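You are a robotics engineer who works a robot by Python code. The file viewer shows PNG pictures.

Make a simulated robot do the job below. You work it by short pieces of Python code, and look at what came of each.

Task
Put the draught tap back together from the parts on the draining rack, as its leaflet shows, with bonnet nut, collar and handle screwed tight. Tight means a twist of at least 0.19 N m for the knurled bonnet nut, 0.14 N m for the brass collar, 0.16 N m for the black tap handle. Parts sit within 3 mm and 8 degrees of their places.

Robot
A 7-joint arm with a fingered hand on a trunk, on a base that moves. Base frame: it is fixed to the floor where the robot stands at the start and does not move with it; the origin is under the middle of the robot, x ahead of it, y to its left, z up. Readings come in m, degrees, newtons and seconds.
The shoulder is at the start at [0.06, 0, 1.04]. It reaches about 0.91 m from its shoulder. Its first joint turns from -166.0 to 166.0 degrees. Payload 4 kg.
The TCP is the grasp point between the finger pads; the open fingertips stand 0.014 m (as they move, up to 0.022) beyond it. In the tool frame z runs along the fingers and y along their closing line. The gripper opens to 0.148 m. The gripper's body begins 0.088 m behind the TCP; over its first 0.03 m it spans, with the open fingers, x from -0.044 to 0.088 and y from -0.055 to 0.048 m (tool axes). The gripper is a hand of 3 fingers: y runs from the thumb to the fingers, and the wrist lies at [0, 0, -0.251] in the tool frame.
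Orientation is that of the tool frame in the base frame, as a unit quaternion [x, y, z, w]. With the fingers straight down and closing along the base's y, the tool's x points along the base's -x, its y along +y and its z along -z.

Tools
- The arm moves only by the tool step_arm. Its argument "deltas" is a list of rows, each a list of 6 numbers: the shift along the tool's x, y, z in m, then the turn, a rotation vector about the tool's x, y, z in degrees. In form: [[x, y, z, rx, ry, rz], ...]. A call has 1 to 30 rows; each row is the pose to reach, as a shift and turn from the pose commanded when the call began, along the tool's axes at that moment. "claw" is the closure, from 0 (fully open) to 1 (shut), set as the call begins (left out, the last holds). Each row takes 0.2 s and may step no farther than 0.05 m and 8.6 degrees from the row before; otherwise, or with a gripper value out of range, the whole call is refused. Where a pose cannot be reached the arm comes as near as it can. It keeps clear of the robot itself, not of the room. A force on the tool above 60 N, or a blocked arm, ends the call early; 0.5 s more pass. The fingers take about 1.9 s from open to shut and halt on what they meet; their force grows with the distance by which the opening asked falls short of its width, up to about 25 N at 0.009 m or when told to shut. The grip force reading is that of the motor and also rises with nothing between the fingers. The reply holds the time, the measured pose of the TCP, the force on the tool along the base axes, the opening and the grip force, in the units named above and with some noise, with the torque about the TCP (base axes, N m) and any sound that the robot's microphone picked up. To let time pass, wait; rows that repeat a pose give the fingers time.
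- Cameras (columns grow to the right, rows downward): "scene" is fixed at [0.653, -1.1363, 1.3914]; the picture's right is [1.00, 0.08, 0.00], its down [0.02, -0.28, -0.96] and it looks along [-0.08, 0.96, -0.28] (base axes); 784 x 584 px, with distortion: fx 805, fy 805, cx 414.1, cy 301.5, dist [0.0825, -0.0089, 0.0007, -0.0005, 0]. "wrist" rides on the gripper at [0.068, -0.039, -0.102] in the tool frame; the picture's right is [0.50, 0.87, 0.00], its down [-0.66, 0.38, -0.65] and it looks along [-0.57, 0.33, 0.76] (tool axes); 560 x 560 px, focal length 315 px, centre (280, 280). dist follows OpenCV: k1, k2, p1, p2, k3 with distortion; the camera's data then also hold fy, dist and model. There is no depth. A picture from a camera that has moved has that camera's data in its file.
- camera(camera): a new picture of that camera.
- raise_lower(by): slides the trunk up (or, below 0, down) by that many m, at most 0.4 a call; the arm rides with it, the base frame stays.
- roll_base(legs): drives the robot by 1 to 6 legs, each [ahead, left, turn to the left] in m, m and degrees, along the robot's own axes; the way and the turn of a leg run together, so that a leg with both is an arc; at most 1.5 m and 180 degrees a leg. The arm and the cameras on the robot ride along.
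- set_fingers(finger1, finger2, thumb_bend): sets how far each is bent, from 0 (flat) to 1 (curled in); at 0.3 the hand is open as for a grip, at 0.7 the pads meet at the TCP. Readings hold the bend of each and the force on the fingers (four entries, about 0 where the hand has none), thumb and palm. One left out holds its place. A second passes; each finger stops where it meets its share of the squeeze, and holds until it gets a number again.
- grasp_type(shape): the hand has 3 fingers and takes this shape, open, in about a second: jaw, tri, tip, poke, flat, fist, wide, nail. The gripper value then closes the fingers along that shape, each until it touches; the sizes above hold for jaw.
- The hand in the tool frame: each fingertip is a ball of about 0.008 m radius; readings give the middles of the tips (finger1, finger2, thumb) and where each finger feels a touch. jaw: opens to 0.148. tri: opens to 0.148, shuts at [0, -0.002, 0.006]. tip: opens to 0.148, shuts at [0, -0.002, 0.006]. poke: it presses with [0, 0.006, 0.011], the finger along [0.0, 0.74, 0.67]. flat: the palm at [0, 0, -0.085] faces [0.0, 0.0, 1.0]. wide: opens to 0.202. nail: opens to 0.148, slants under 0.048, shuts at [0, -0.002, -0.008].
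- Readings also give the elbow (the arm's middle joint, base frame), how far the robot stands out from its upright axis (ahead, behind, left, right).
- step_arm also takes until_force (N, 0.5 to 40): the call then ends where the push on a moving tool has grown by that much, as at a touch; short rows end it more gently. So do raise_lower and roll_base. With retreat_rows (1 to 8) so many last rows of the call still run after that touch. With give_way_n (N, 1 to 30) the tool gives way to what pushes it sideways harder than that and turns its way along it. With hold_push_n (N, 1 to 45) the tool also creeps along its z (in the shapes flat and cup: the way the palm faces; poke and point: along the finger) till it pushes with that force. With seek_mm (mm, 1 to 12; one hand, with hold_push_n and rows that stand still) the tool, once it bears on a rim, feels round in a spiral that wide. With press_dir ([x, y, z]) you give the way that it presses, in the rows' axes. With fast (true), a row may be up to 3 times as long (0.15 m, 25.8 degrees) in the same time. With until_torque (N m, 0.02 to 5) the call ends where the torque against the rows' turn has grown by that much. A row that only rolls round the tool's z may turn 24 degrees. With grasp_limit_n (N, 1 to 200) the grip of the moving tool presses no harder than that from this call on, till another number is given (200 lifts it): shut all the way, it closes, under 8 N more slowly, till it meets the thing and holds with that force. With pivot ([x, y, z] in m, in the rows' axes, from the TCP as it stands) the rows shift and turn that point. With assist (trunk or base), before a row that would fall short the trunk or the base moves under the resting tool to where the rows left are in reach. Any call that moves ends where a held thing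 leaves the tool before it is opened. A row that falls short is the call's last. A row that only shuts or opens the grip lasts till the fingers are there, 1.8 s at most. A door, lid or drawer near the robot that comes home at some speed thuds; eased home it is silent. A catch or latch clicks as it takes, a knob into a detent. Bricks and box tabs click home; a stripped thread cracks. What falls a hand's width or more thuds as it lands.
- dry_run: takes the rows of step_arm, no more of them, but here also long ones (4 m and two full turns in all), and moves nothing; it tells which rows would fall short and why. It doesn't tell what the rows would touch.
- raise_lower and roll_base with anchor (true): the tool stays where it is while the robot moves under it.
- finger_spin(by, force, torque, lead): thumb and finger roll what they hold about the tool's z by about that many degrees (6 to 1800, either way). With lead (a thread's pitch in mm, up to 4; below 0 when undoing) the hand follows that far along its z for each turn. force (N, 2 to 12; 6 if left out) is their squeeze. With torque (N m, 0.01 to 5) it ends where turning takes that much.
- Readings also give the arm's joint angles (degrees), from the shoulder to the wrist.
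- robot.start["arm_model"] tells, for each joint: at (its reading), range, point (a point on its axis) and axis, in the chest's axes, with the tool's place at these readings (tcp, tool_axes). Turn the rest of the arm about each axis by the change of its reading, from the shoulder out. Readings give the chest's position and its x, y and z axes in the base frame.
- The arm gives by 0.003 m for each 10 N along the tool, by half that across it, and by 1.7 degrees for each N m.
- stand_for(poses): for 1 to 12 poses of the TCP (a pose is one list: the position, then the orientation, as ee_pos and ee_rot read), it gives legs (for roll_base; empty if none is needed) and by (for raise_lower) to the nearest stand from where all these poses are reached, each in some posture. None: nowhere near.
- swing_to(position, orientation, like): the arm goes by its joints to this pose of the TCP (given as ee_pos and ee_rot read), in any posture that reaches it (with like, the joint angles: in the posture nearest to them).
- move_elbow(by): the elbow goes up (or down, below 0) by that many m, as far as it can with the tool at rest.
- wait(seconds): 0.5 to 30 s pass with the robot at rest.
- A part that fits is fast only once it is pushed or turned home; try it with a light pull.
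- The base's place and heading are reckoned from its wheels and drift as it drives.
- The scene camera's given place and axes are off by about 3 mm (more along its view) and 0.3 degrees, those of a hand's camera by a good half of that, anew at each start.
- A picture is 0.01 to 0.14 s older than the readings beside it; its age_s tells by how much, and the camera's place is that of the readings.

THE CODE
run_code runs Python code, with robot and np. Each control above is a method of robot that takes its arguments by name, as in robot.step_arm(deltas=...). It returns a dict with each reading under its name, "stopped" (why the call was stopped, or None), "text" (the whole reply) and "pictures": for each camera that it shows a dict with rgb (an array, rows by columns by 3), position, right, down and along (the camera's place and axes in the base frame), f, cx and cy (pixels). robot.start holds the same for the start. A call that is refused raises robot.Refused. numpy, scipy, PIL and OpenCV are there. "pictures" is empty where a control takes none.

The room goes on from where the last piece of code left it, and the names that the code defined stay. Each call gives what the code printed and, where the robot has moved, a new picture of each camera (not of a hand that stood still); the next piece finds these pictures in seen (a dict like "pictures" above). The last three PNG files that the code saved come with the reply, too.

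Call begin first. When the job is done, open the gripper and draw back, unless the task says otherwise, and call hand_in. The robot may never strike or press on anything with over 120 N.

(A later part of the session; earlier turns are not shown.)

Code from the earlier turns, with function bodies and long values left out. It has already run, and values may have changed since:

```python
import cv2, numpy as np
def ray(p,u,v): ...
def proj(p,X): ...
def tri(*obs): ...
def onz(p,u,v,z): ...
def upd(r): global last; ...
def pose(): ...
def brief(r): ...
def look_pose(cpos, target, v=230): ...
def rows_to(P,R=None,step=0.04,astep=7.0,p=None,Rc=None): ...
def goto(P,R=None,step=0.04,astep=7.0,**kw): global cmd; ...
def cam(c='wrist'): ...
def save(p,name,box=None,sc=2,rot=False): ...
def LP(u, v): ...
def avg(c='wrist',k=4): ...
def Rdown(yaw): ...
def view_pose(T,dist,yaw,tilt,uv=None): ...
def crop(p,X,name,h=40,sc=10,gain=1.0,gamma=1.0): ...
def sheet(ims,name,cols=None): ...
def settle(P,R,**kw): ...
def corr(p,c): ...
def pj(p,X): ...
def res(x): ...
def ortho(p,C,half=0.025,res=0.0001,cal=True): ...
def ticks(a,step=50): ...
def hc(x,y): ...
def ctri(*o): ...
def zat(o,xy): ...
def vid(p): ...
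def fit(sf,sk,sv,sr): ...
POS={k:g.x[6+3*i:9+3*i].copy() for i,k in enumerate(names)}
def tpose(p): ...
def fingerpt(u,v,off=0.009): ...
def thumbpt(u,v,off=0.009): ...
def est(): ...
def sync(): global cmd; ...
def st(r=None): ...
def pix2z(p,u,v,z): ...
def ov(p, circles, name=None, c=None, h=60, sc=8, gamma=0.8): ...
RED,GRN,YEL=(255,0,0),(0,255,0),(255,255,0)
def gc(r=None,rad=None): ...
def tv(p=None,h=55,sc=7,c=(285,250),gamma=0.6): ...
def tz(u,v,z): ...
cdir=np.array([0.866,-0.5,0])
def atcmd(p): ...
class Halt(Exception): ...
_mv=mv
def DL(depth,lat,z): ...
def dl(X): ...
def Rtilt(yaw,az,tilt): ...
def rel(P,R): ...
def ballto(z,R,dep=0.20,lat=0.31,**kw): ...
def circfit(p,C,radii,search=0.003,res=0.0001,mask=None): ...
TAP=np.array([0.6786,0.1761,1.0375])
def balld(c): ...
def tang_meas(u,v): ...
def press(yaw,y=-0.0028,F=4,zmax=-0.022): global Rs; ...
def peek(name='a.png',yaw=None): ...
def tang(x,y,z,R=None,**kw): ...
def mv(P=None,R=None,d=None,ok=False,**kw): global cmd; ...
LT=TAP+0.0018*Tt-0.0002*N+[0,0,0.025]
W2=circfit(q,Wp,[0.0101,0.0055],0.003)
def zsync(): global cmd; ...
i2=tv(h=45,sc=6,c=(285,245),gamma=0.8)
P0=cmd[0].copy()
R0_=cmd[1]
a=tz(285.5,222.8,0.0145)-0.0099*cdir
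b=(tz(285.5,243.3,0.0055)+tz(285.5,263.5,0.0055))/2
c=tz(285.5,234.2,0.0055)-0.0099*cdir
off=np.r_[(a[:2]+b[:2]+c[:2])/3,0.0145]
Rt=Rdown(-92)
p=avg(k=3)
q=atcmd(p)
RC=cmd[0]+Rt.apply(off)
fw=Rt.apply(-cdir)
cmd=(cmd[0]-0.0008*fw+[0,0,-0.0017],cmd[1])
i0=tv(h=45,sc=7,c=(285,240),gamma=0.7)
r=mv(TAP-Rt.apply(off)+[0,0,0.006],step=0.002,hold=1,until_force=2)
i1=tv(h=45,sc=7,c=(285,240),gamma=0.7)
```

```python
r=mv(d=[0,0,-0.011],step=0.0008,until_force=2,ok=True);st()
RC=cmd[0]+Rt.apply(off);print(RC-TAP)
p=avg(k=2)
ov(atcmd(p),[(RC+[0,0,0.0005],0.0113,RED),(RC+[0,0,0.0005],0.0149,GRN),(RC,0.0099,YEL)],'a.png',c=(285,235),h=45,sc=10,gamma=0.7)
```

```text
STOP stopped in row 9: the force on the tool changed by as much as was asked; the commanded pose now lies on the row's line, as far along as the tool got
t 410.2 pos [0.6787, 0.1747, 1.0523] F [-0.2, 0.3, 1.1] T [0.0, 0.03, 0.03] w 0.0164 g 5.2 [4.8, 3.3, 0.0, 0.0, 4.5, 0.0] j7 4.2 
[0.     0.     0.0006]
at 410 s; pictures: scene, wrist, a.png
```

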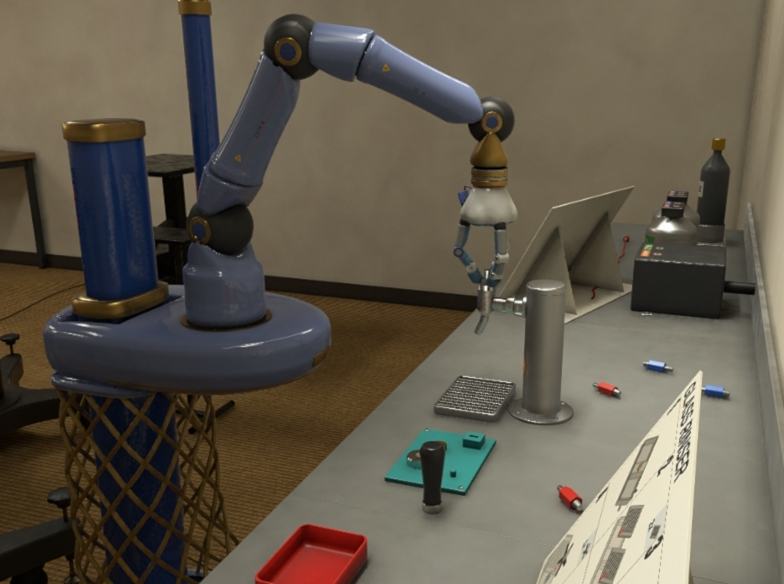

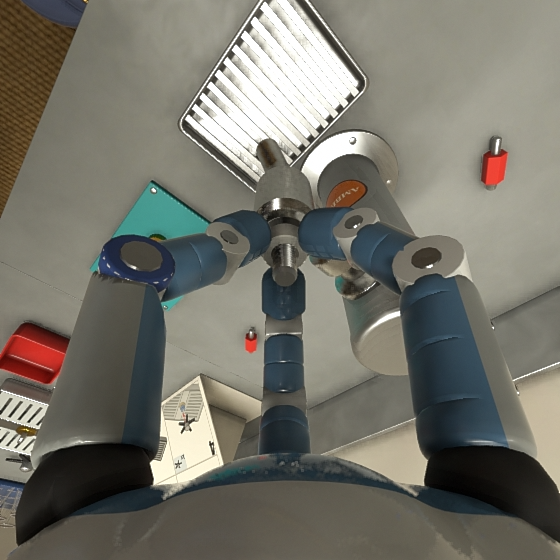

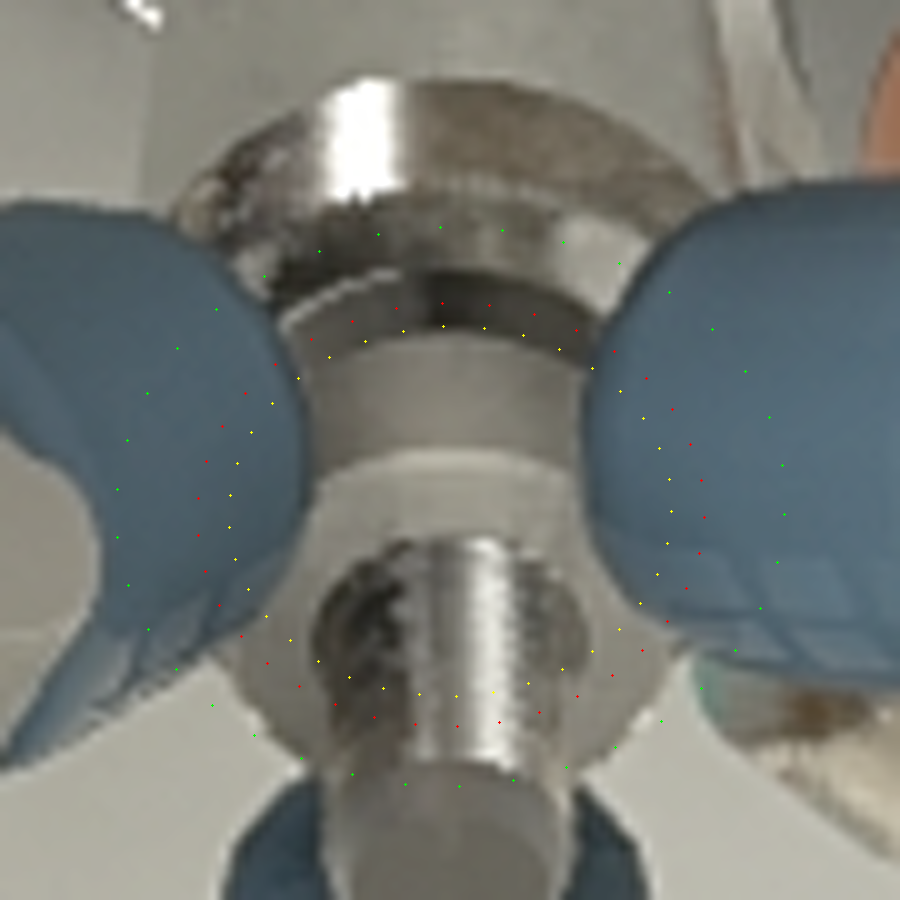

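```python
r=mv(d=[0,0,0.001]);r=mv(d=-0.0009*fw,hold=1)
r=mv(d=[0,0,-0.004],step=0.0005,until_force=2,ok=True);st();print(cmd[0]+Rt.apply(off)-TAP)
i0=tv(h=45,sc=8,c=(285,235),gamma=0.7)
r=mv(hold=2,grasp_limit_n=2,ok=True)
r=_mv(hold=4,claw=0.82);st()
i1=tv(h=45,sc=8,c=(285,235),gamma=0.7)
r=mv(d=[0,0,0.04],step=0.008,claw=0.6)
SV=[]
for yaw in(-45,-135):
    r=mv(TAP+[0,0,0.06],Rdown(yaw),hold=3);SV.append(atcmd(avg(k=3)))
ims=[i0,i1]
for q in SV:
    I,o=ov(q,[(TAP,0.0113,RED),(TAP,0.0149,GRN),(TAP+[0,0,0.025],0.0037,YEL)],None,c=(285,200),h=40,sc=9,gamma=0.7);ims.append(I);print(o)
sheet(ims,'a.png',2)
crop(avg('scene',6),TAP+[-0.015,0,0.012],'b.png',h=25,sc=14,gamma=0.7)
```

```text
STOP stopped in row 5: the force on the tool changed by as much as was asked; the commanded pose now lies on the row's line, as far along as the tool got
t 412.6 pos [0.6777, 0.1753, 1.053] F [0.3, -0.1, 1.3] T [-0.02, 0.0, -0.02] w 0.0164 g 5.4 [4.1, 4.5, 0.1, 0.0, 4.6, 0.1] j7 4.4 
[-0.0004  0.0008  0.0009]
t 415.5 pos [0.6778, 0.1753, 1.0527] F [0.08, 0.0, 0.4] T [0.03, -0.01, -0.01] w 0.026 g 0.1 [0.1, 0.0, 0.1, 0.0, 0.0, 0.0] j7 4.4 
(245, 160)
(245, 160)
at 422 s; pictures: scene, wrist, a.png, b.png
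```

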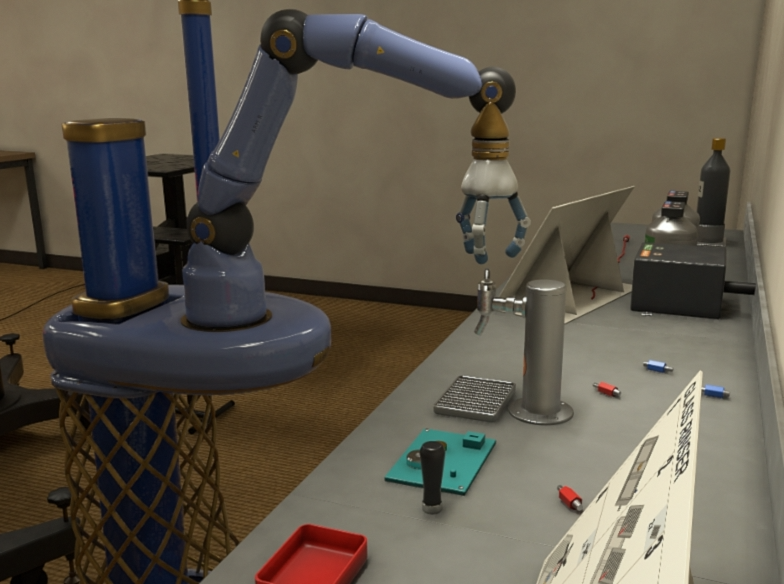

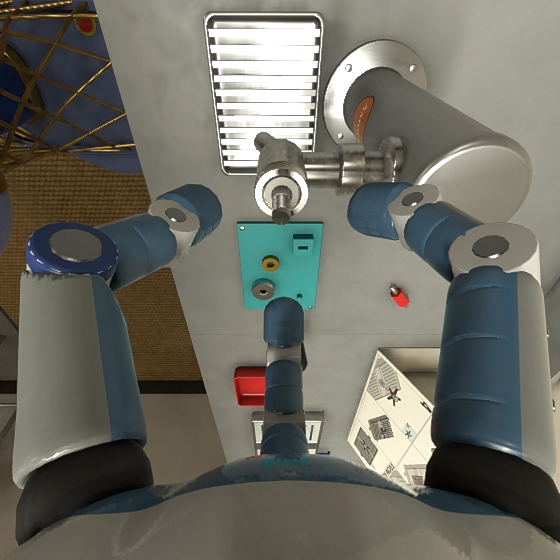

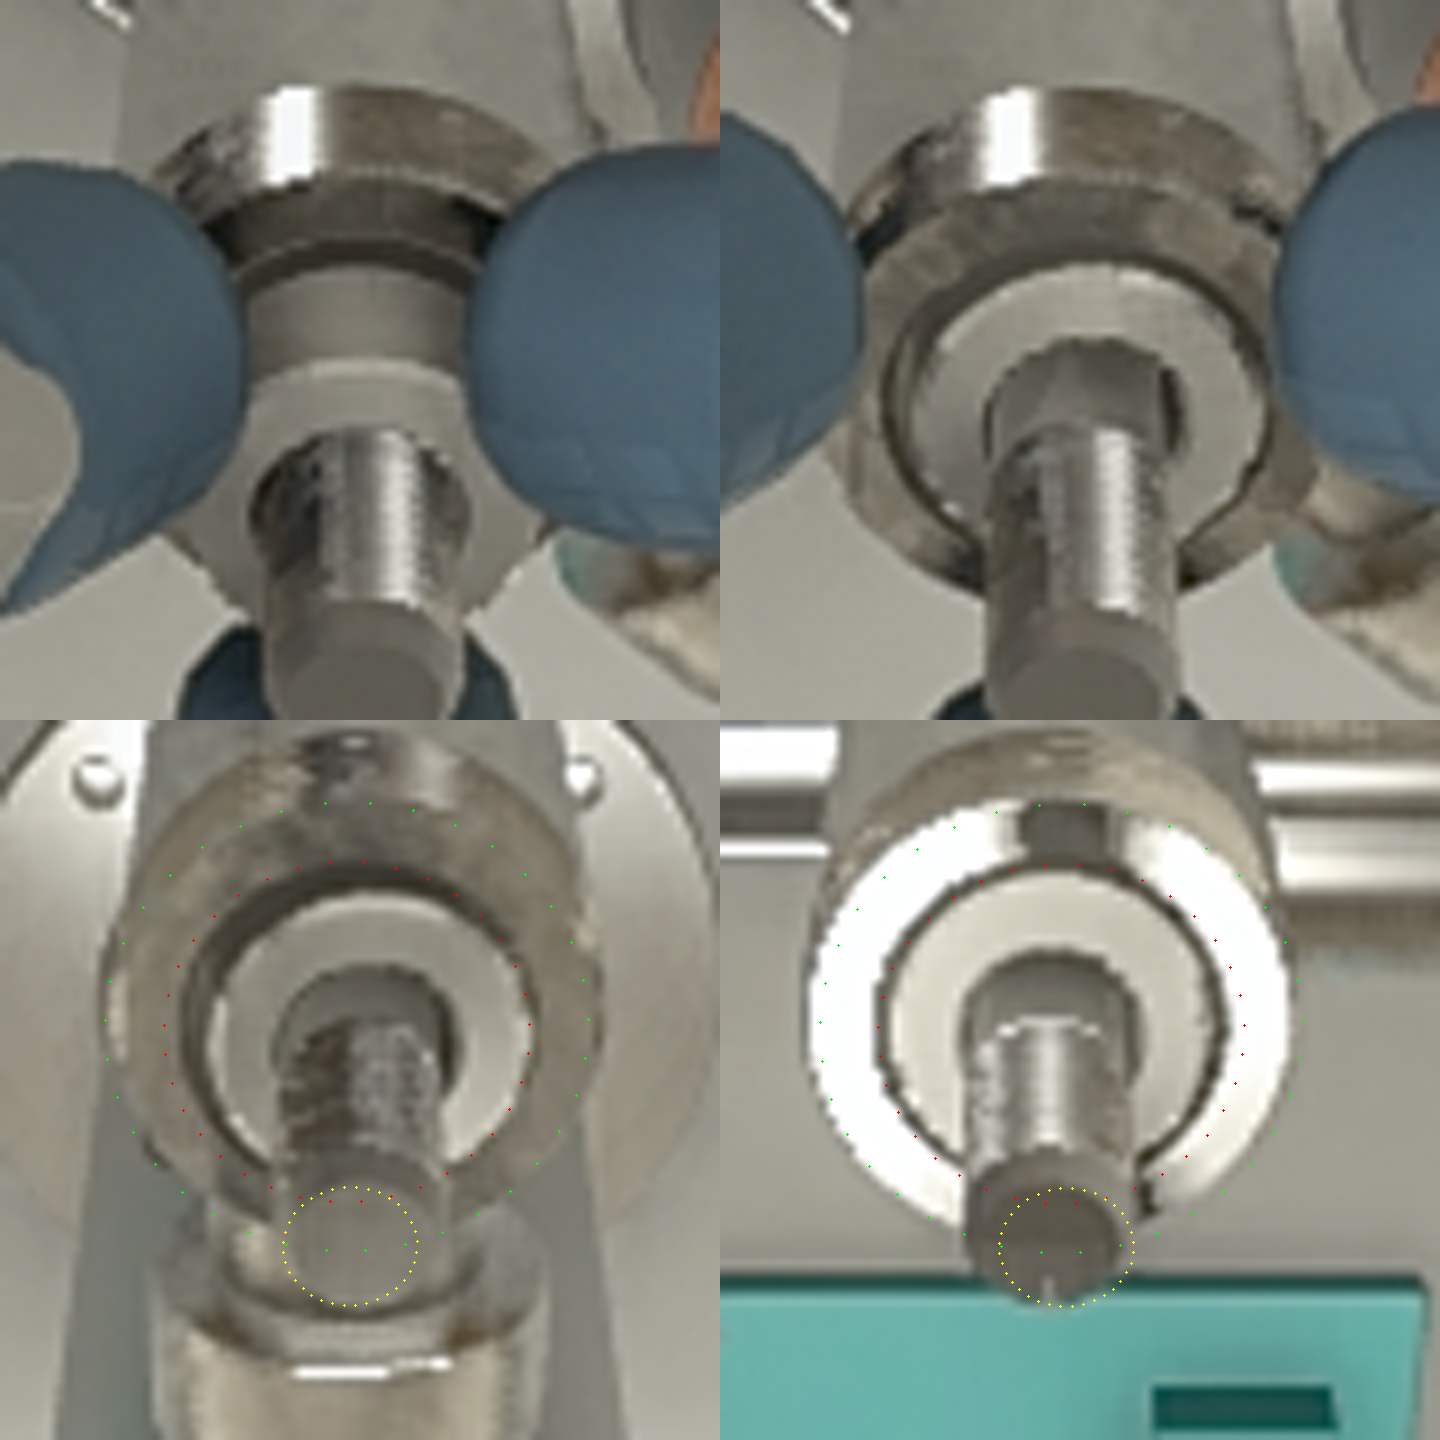

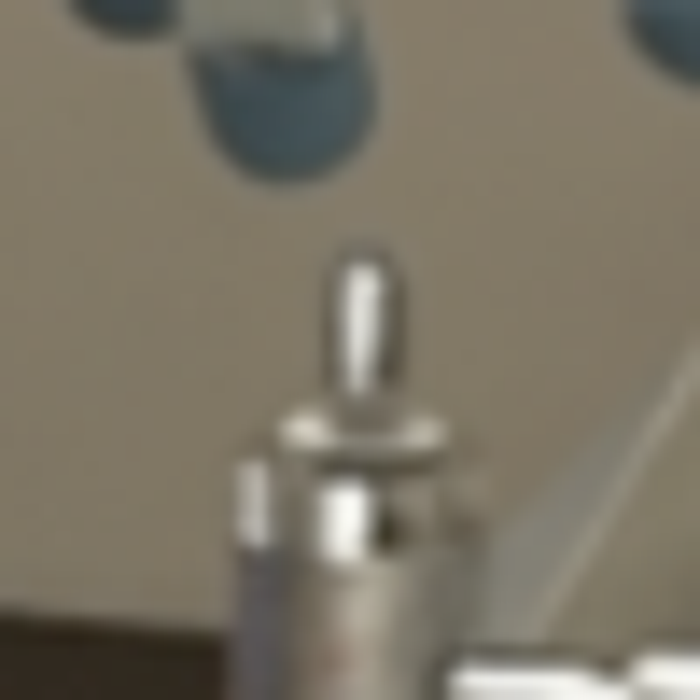

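```python
Np=POS['nut']+[-0.0018,0.0012,0.0008]
r=mv([TAP[0],TAP[1],1.115])
r=mv([Np[0],Np[1],1.115],Rdown(-29),claw=0.67,grasp_limit_n=5)
r=mv([Np[0],Np[1],0.90],step=0.03,hold=3);st()
q1=atcmd(avg(k=2));Np=circfit(q1,Np,[0.0172,0.006],0.004);print(Np)
r=mv([Np[0],Np[1],0.865],step=0.01,hold=3);st()
q=atcmd(avg(k=2));N2=circfit(q,Np,[0.0172,0.006],0.003);print(N2)
sheet([ov(x,[(c,0.0172,RED),(c,0.006,GRN),(c-[0,0,0.014],0.019,YEL)],None,h=60,sc=7,gamma=0.8)[0] for x,c in((q1,Np),(q,N2))],'a.png')
```

```text
t 428.9 pos [0.5853, -0.0694, 0.9003] F [0.3, 0.08, -0.29] T [0.02, 0.05, -0.02] w 0.0491 g 0.1 [0.0, 0.0, 0.0, 0.0, 0.0, 0.1] j7 -86.6 
[ 0.5835 -0.0676  0.8421]
t 430.4 pos [0.5853, -0.0692, 0.8655] F [0.02, 0.09, -0.23] T [0.03, -0.01, 0.01] w 0.0491 g 0.0 [0.1, 0.1, 0.0, 0.0, 0.0, 0.0] j7 -85.4 
[ 0.5825 -0.0674  0.8421]
at 430 s; pictures: scene, wrist, a.png
```

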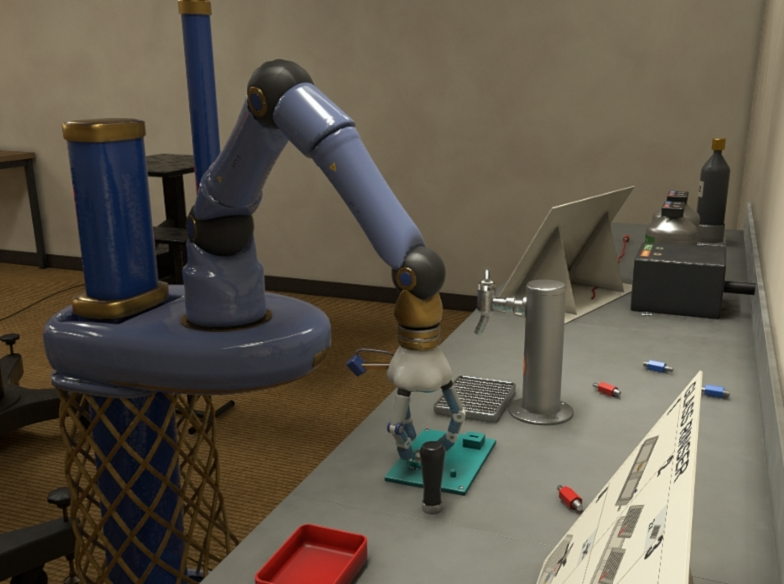

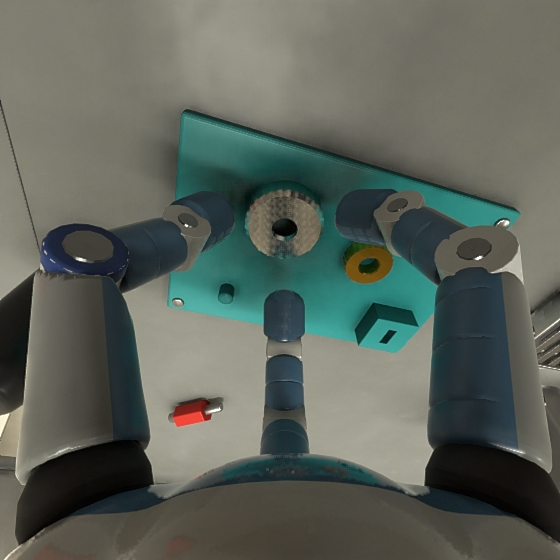

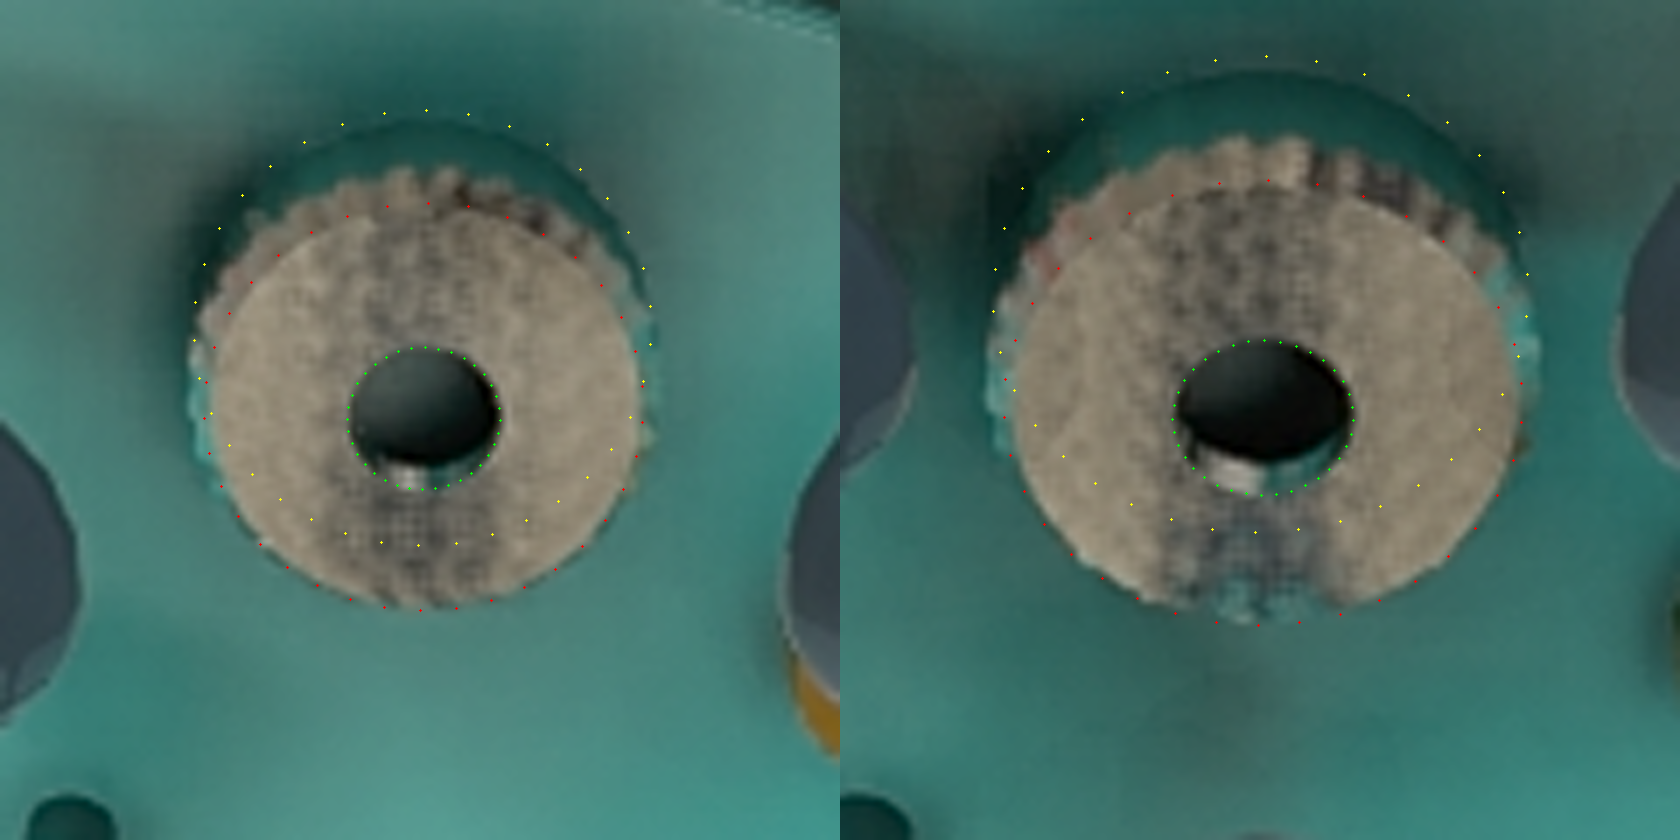

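```python
N2=(N2+Np)/2
r=mv([N2[0],N2[1],0.847],step=0.005,hold=1)
r=mv(d=[0,0,-0.009],step=0.001,until_force=2,ok=True);st();print(cmd[0],r['fingertips'])
r=mv(hold=4,claw=1.0,grasp_limit_n=4);st();print(r['fingertips'],gc())
r=mv(hold=3,grasp_limit_n=7);st();print(r['fingertips'],gc())
ZG=cmd[0][2]
i1=tv(h=60,sc=7,c=(285,245),gamma=0.8)
r=mv(d=[0,0,0.025],step=0.004,hold=3);st();print(r['fingertips'],gc())
p=avg(k=3)
sheet([i1,tv(p,h=60,sc=7,c=(285,245),gamma=0.8)],'a.png')
```

```text
STOP stopped in row 6: the force on the tool changed by as much as was asked; the commanded pose now lies on the row's line, as far along as the tool got
t 433.3 pos [0.584, -0.0695, 0.843] F [-1.2, 0.3, 0.9] T [0.0, 0.03, 0.0] w 0.0491 g 0.0 [0.8, 0.0, 0.1, 0.1, 0.0, 0.0] j7 -84.8 
[ 0.583  -0.0675  0.843 ] [[0.0276, 0.0158, 0.0062], [-0.0271, 0.0159, 0.0065], [0.0006, -0.0322, 0.0062]]
t 434.7 pos [0.5842, -0.0695, 0.843] F [-0.06, 0.06, 1.35] T [0.02, -0.02, 0.02] w 0.0327 g 4.3 [4.4, 4.7, 0.0, 0.0, 4.0, 0.0] j7 -84.8 
[[0.022, 0.0119, 0.0061], [-0.021, 0.0116, 0.0063], [-0.0008, -0.0243, 0.0065]] (array([0.0006, 0.0001, 0.0063]), np.float64(0.024449223766572426))
t 435.6 pos [0.5841, -0.0696, 0.8427] F [0.15, 0.04, 0.41] T [0.01, -0.01, -0.01] w 0.0335 g 6.7 [6.9, 6.8, 0.0, 0.0, 6.8, 0.0] j7 -84.8 
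[[0.0206, 0.0124, 0.006], [-0.021, 0.0116, 0.0063], [-0.0008, -0.0243, 0.0065]] (array([ 0.    , -0.0002,  0.0063]), np.float64(0.02411704102624965))
t 437.7 pos [0.5843, -0.0697, 0.8684] F [0.2, 0.25, -0.36] T [0.04, 0.0, 0.0] w 0.0335 g 7.2 [7.0, 6.7, 0.0, 0.0, 6.9, 0.0] j7 -85.5 
[[0.0208, 0.0121, 0.0048], [-0.021, 0.0116, 0.0063], [-0.0008, -0.0243, 0.0065]] (array([ 0.    , -0.0002,  0.0059]), np.float64(0.024122700899421607))
at 438 s; pictures: scene, wrist, a.png
```

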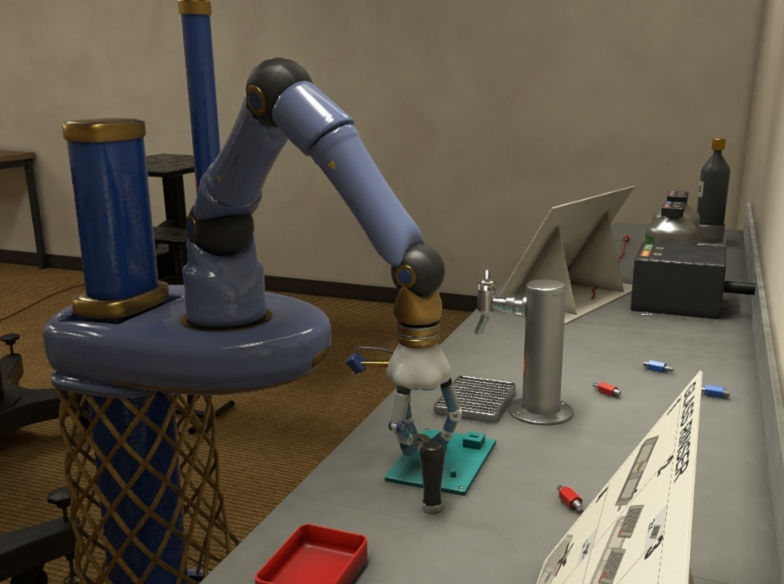

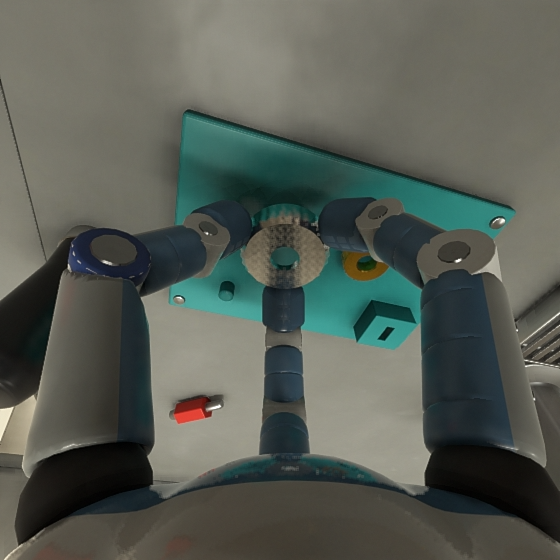

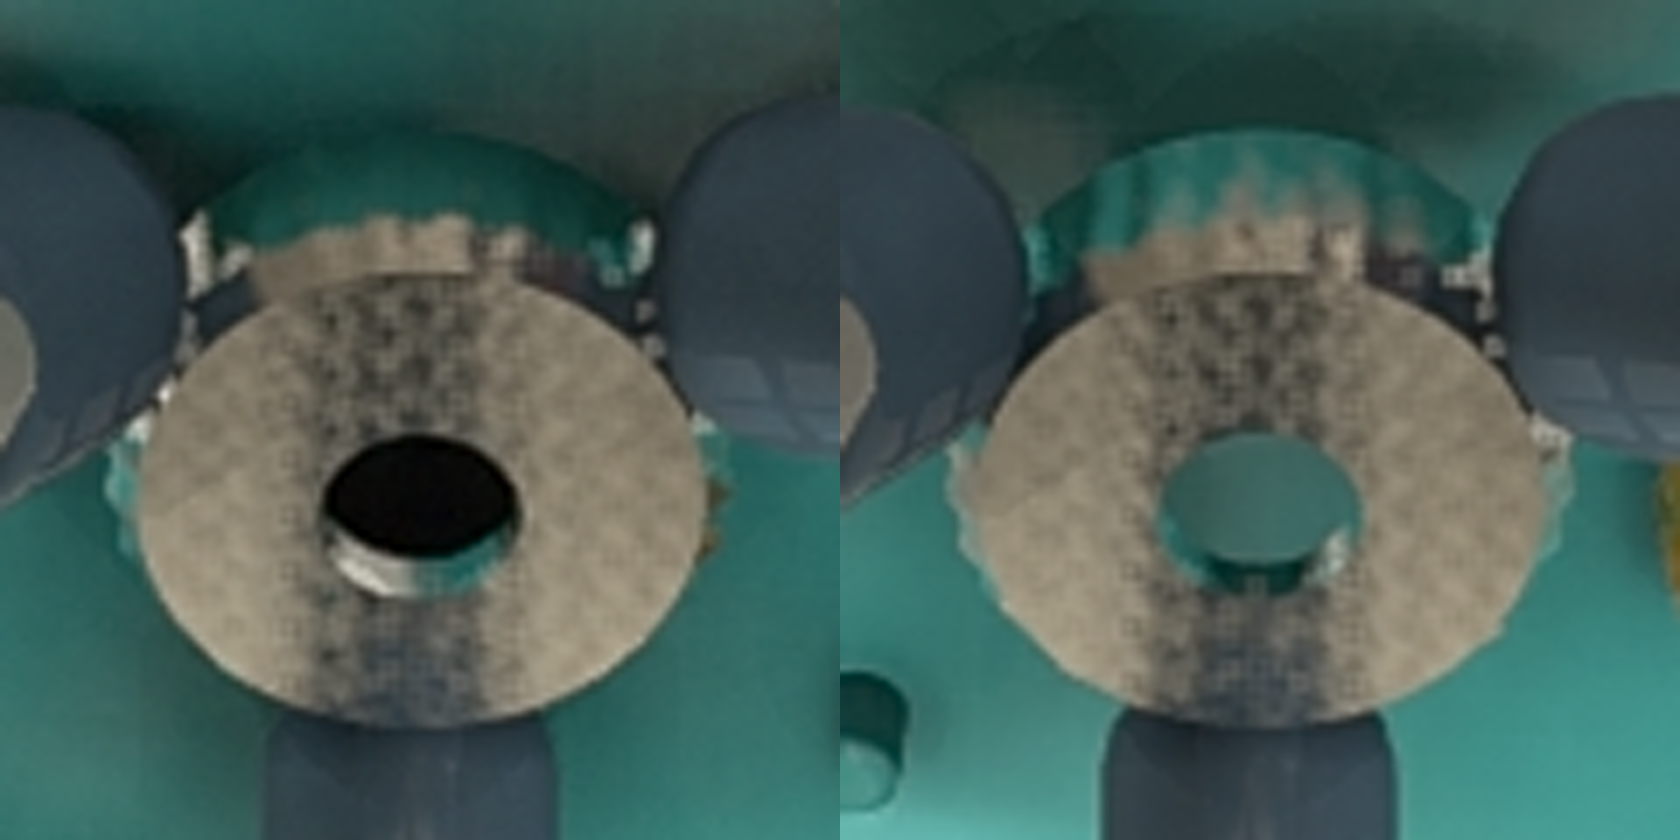

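```python
b=(tz(285,246.7,0.0015)+tz(285,270.3,0.0015))/2;c=tz(285,185+128/7,0.0145)-0.0186*cdir;d_=(tz(285,185+272/7,0.0015)+tz(285,185+725/7,0.0015))/2;print(b,c,d_)
off=np.r_[(b[:2]+d_[:2])/2,0.0145]
Rt=Rdown(60)
TAP=np.array([0.6783,0.1761,1.0375]);LT=TAP+[0,0,0.025]
r=mv([0.60,-0.02,1.115],Rdown(0),step=0.025)
r=mv(LT-Rt.apply(off)+[0,0,0.036],Rt,step=0.025,hold=3);st();print(r['joint angles'])
p=avg(k=3);q=atcmd(p);print(tpose(p)[0]-cmd[0],np.array(r['ee_pos'])-cmd[0],np.degrees((cmd[1].inv()*tpose(p)[1]).as_rotvec()))
RC=cmd[0]+Rt.apply(off)
print(ov(q,[(TAP,0.0113,RED),(TAP,0.0149,GRN),(LT,0.0037,RED),(RC,0.0186,YEL),(RC+[0,0,0.013],0.006,YEL)],'a.png',c=(285,215),h=65,sc=8,gamma=0.7)[1])
crop(avg('scene',4),TAP+[-0.015,0,0.035],'b.png',h=35,sc=10,gamma=0.7)
```

```text
[ 0.0006 -0.0001  0.0015] [ 0.0005 -0.0001  0.0145] [ 0.0005 -0.0001  0.0015]
t 442.9 pos [0.679, 0.1745, 1.1144] F [-0.2, -0.01, -0.08] T [-0.01, -0.03, 0.01] w 0.0336 g 6.7 [7.0, 6.6, 0.0, 0.1, 6.1, 0.0] j7 -141.5 
[23.6, 25.1, 45.7, 87.2, -18.2, 75.2, -141.5]
[ 0.001  -0.0003  0.0013] [ 0.0005 -0.0021  0.0014] [ 0.1345 -0.2513  0.0024]
(220, 150)
at 443 s; pictures: scene, wrist, a.png, b.png
```

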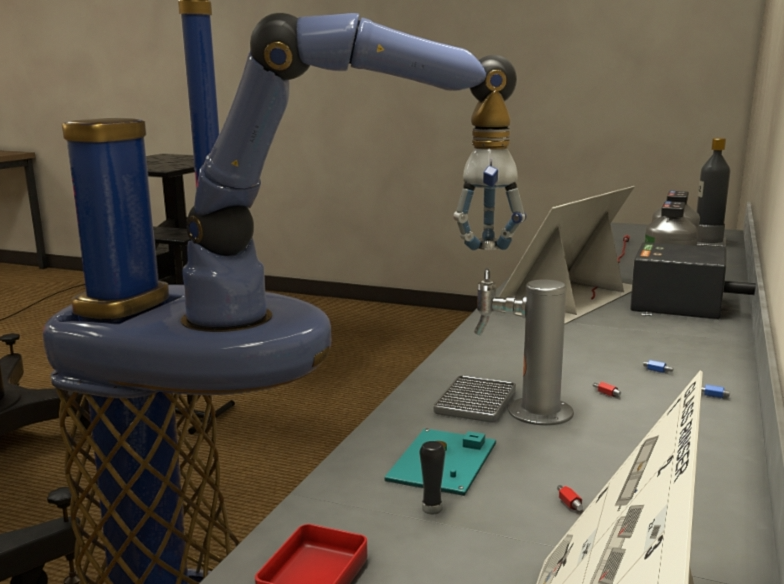

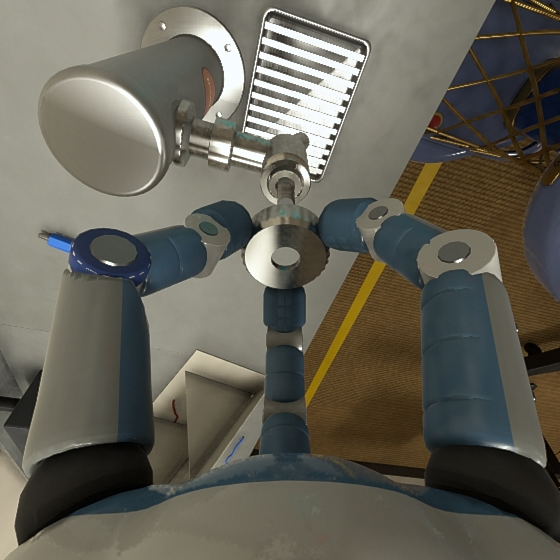

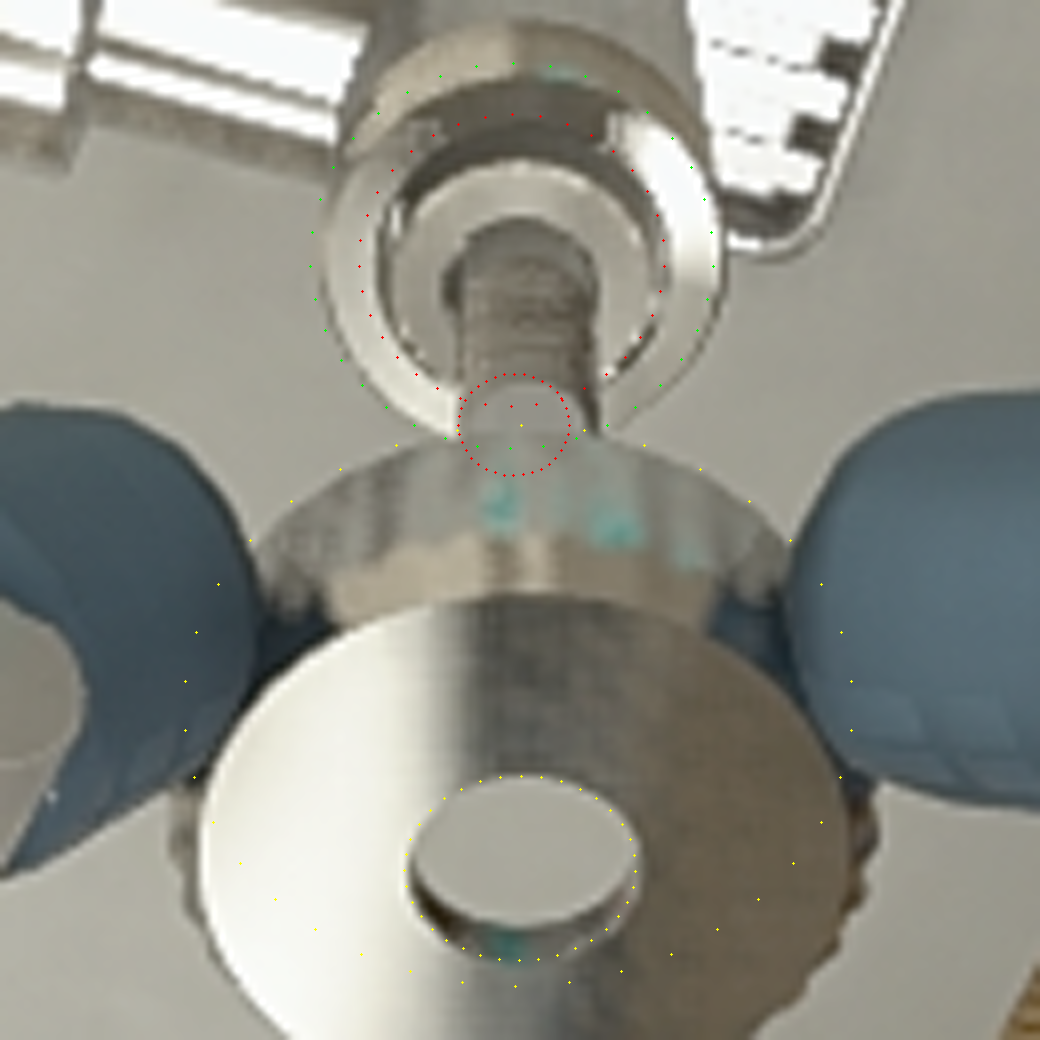

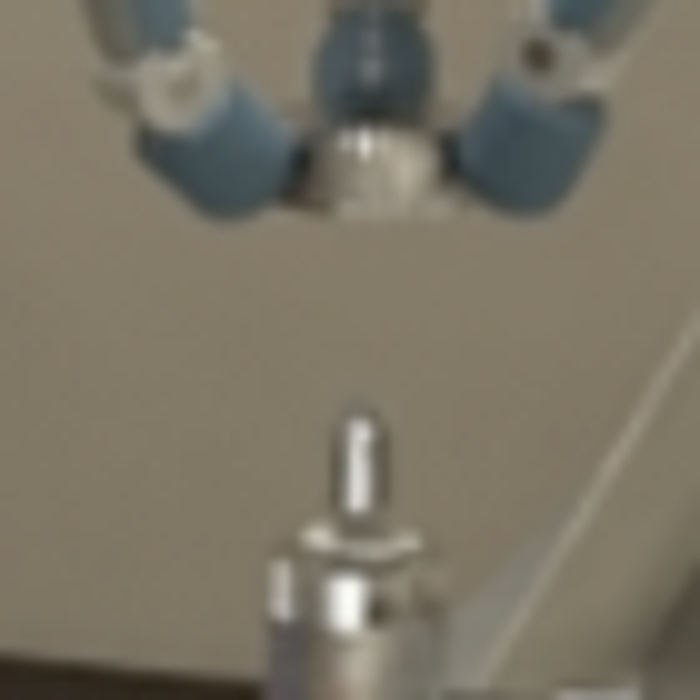

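```python
cmd=(cmd[0]+[0.0009,-0.0013,0.0012],cmd[1])
r=mv(TAP-Rt.apply(off)+[0,0,0.022],step=0.008,hold=1)
r=mv(TAP-Rt.apply(off)+[0,0,0.006],step=0.002,until_force=2,hold=2);st()
p=avg(k=3);q=atcmd(p);print(tpose(p)[0]-cmd[0],np.array(r['ee_pos'])-cmd[0],np.degrees((cmd[1].inv()*tpose(p)[1]).as_rotvec()))
RC=cmd[0]+Rt.apply(off)
print(ov(q,[(TAP-[0,0,0.008],0.0152,GRN),(LT,0.0037,RED),(RC,0.0186,YEL),(RC+[0,0,0.013],0.006,YEL)],'a.png',c=(285,235),h=65,sc=8,gamma=0.7)[1])
crop(avg('scene',6),TAP+[-0.015,0,0.01],'b.png',h=30,sc=12,gamma=0.7)
```

```text
t 446.7 pos [0.6778, 0.1773, 1.0568] F [0.2, 0.18, -0.35] T [0.01, 0.01, -0.03] w 0.0344 g 6.6 [6.4, 6.3, 0.0, 0.1, 6.3, 0.0] j7 -139.3 
[ 0.0002  0.0014 -0.0006] [-0.0007  0.0007 -0.0012] [ 0.2219 -0.1662 -0.0608]
(220, 170)
at 447 s; pictures: scene, wrist, a.png, b.png
```

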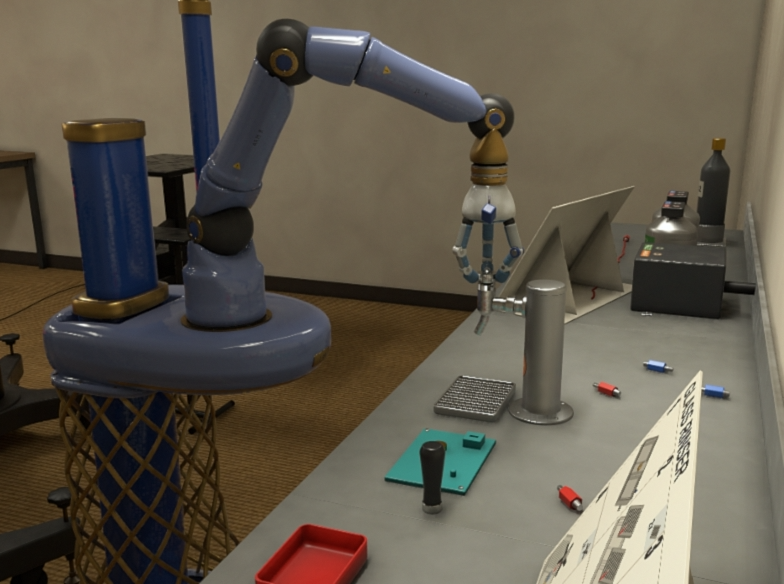

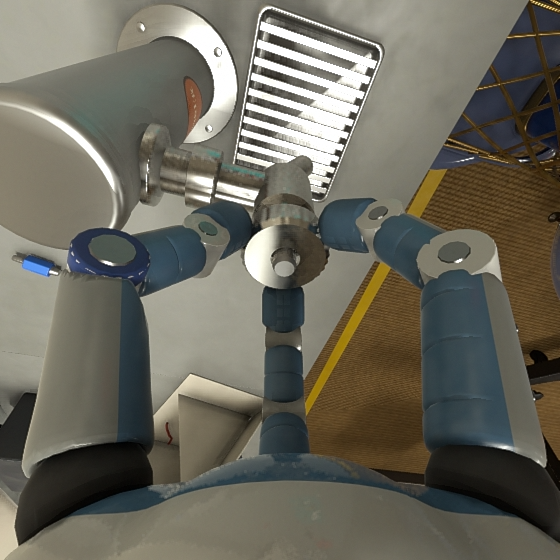

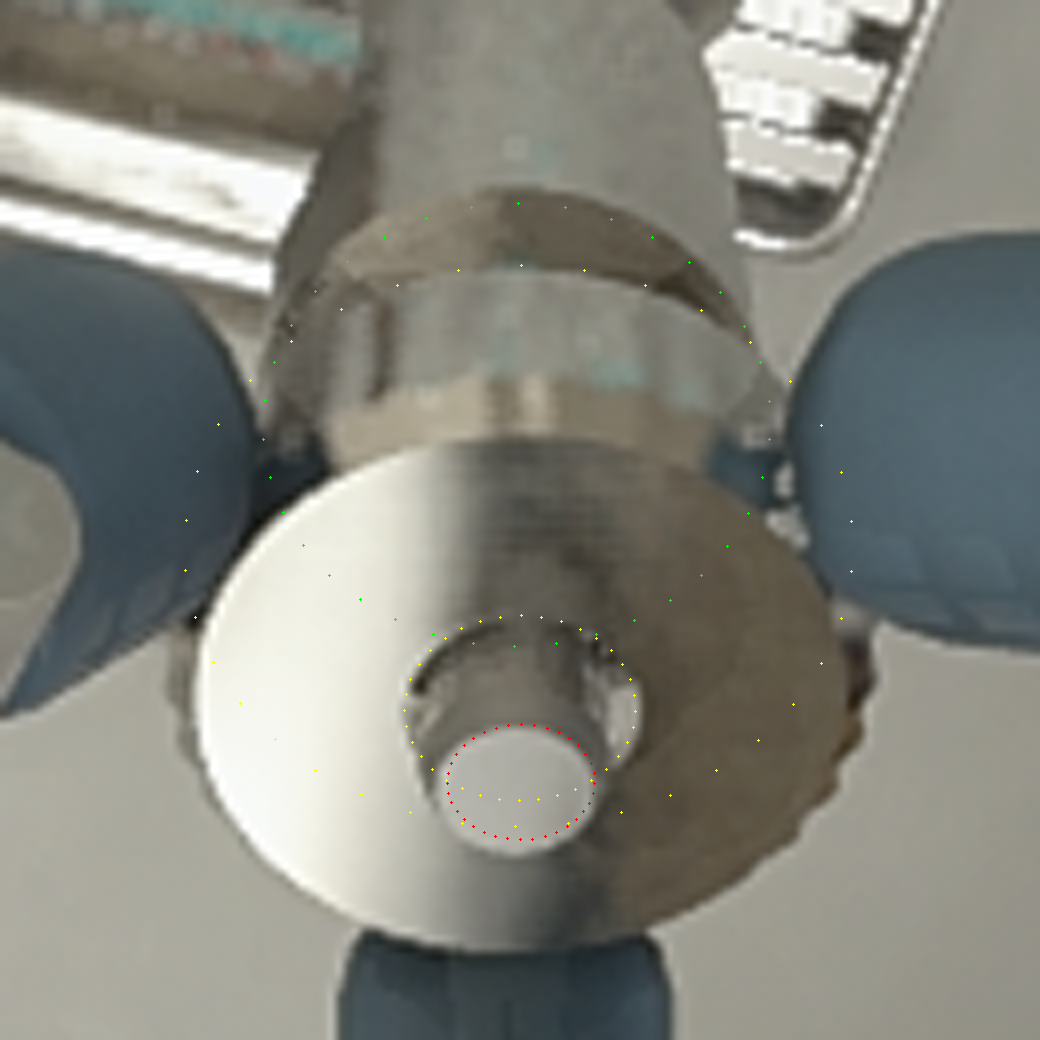

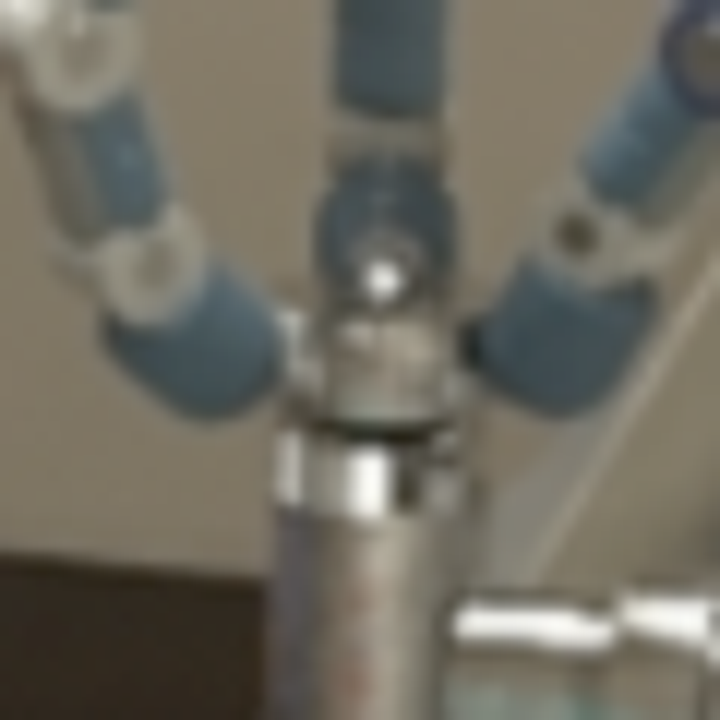

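```python
def ft(n=5):
    rs=[upd(robot.wait(seconds=0.5)) for _ in range(n)]
    return np.mean([q['mean force'] for q in rs],0),np.mean([q['ft_torque'] for q in rs],0)
F0,T0_=ft(6);print(F0,T0_)
r=mv(d=[0,0,-0.015],step=0.0007,until_force=3,ok=True);st();print(r['text'])
print('nut bottom',cmd[0]+Rt.apply(off)-TAP)
print(ft(3))
sheet([tv(h=60,sc=6,c=(285,245),gamma=0.7),crop(avg('scene',6),TAP+[-0.015,0,0.01],None,h=30,sc=12,gamma=0.7)[0]],'a.png')
```

```text
[-0.1467 -0.045  -0.3383] [0.0167 0.0083 0.0033]
STOP stopped in row 10: the force on the tool changed by as much as was asked; the commanded pose now lies on the row's line, as far along as the tool got
t 452.3 pos [0.678, 0.1757, 1.052] F [-0.6, -0.2, 1.0] T [-0.02, -0.01, -0.03] w 0.033 g 6.5 [6.6, 5.6, 0.0, 0.0, 7.7, 0.1] j7 -139.1 
time_s: 452.3
ee_pos: [0.678, 0.1757, 1.052]
ee_rot: [-0.5, 0.866, 0.0, 0.002]
contact_force: [-0.6, -0.2, 1.0]
ft_torque: [-0.02, -0.01, -0.03]
gripper_width: 0.033
finger_force: 6.5
shape: tip
bend: [0.61, 0.61, 0.61]
finger forces: [6.6, 5.6, 0.0, 0.0, 7.7, 0.1]
fingertips: [[0.021, 0.0118, 0.0063], [-0.0203, 0.0125, 0.0057], [0.0, -0.0255, 0.0066]]
touch: [[0.0157, 0.0087, 0.0057], [-0.0157, 0.0095, 0.0066], [0.0002, -0.0189, 0.0059]]
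joint angles: [22.9, 28.0, 43.9, 94.6, -20.8, 65.7, -139.1]
elbow: [0.37, 0.1319, 1.4043]
joints allow a turn about the tool's z of: [360.0, -60.0]
trunk travel left (down, up): [-0.554, 0.036]
robot x, y, heading: [0.1541, 0.2372, -15.6]
stands out: [0.587, 0.323, 0.324, 0.316]
chest position: [0.1543, 0.2382, 1.1181]
chest axes: [[0.9639, -0.2664, 0.0], [0.2664, 0.9639, 0.0], [0.0, 0.0, 1.0]]
stopped in row 10: the force on the tool changed by as much as was asked; the commanded pose now lies on the row's line, as far along as the tool got
nut bottom [0.     0.     0.0005]
(array([ 0.2   , -0.0533,  1.4233]), array([ 0.0033, -0.0133, -0.0033]))
at 454 s; pictures: scene, wrist, a.png
```

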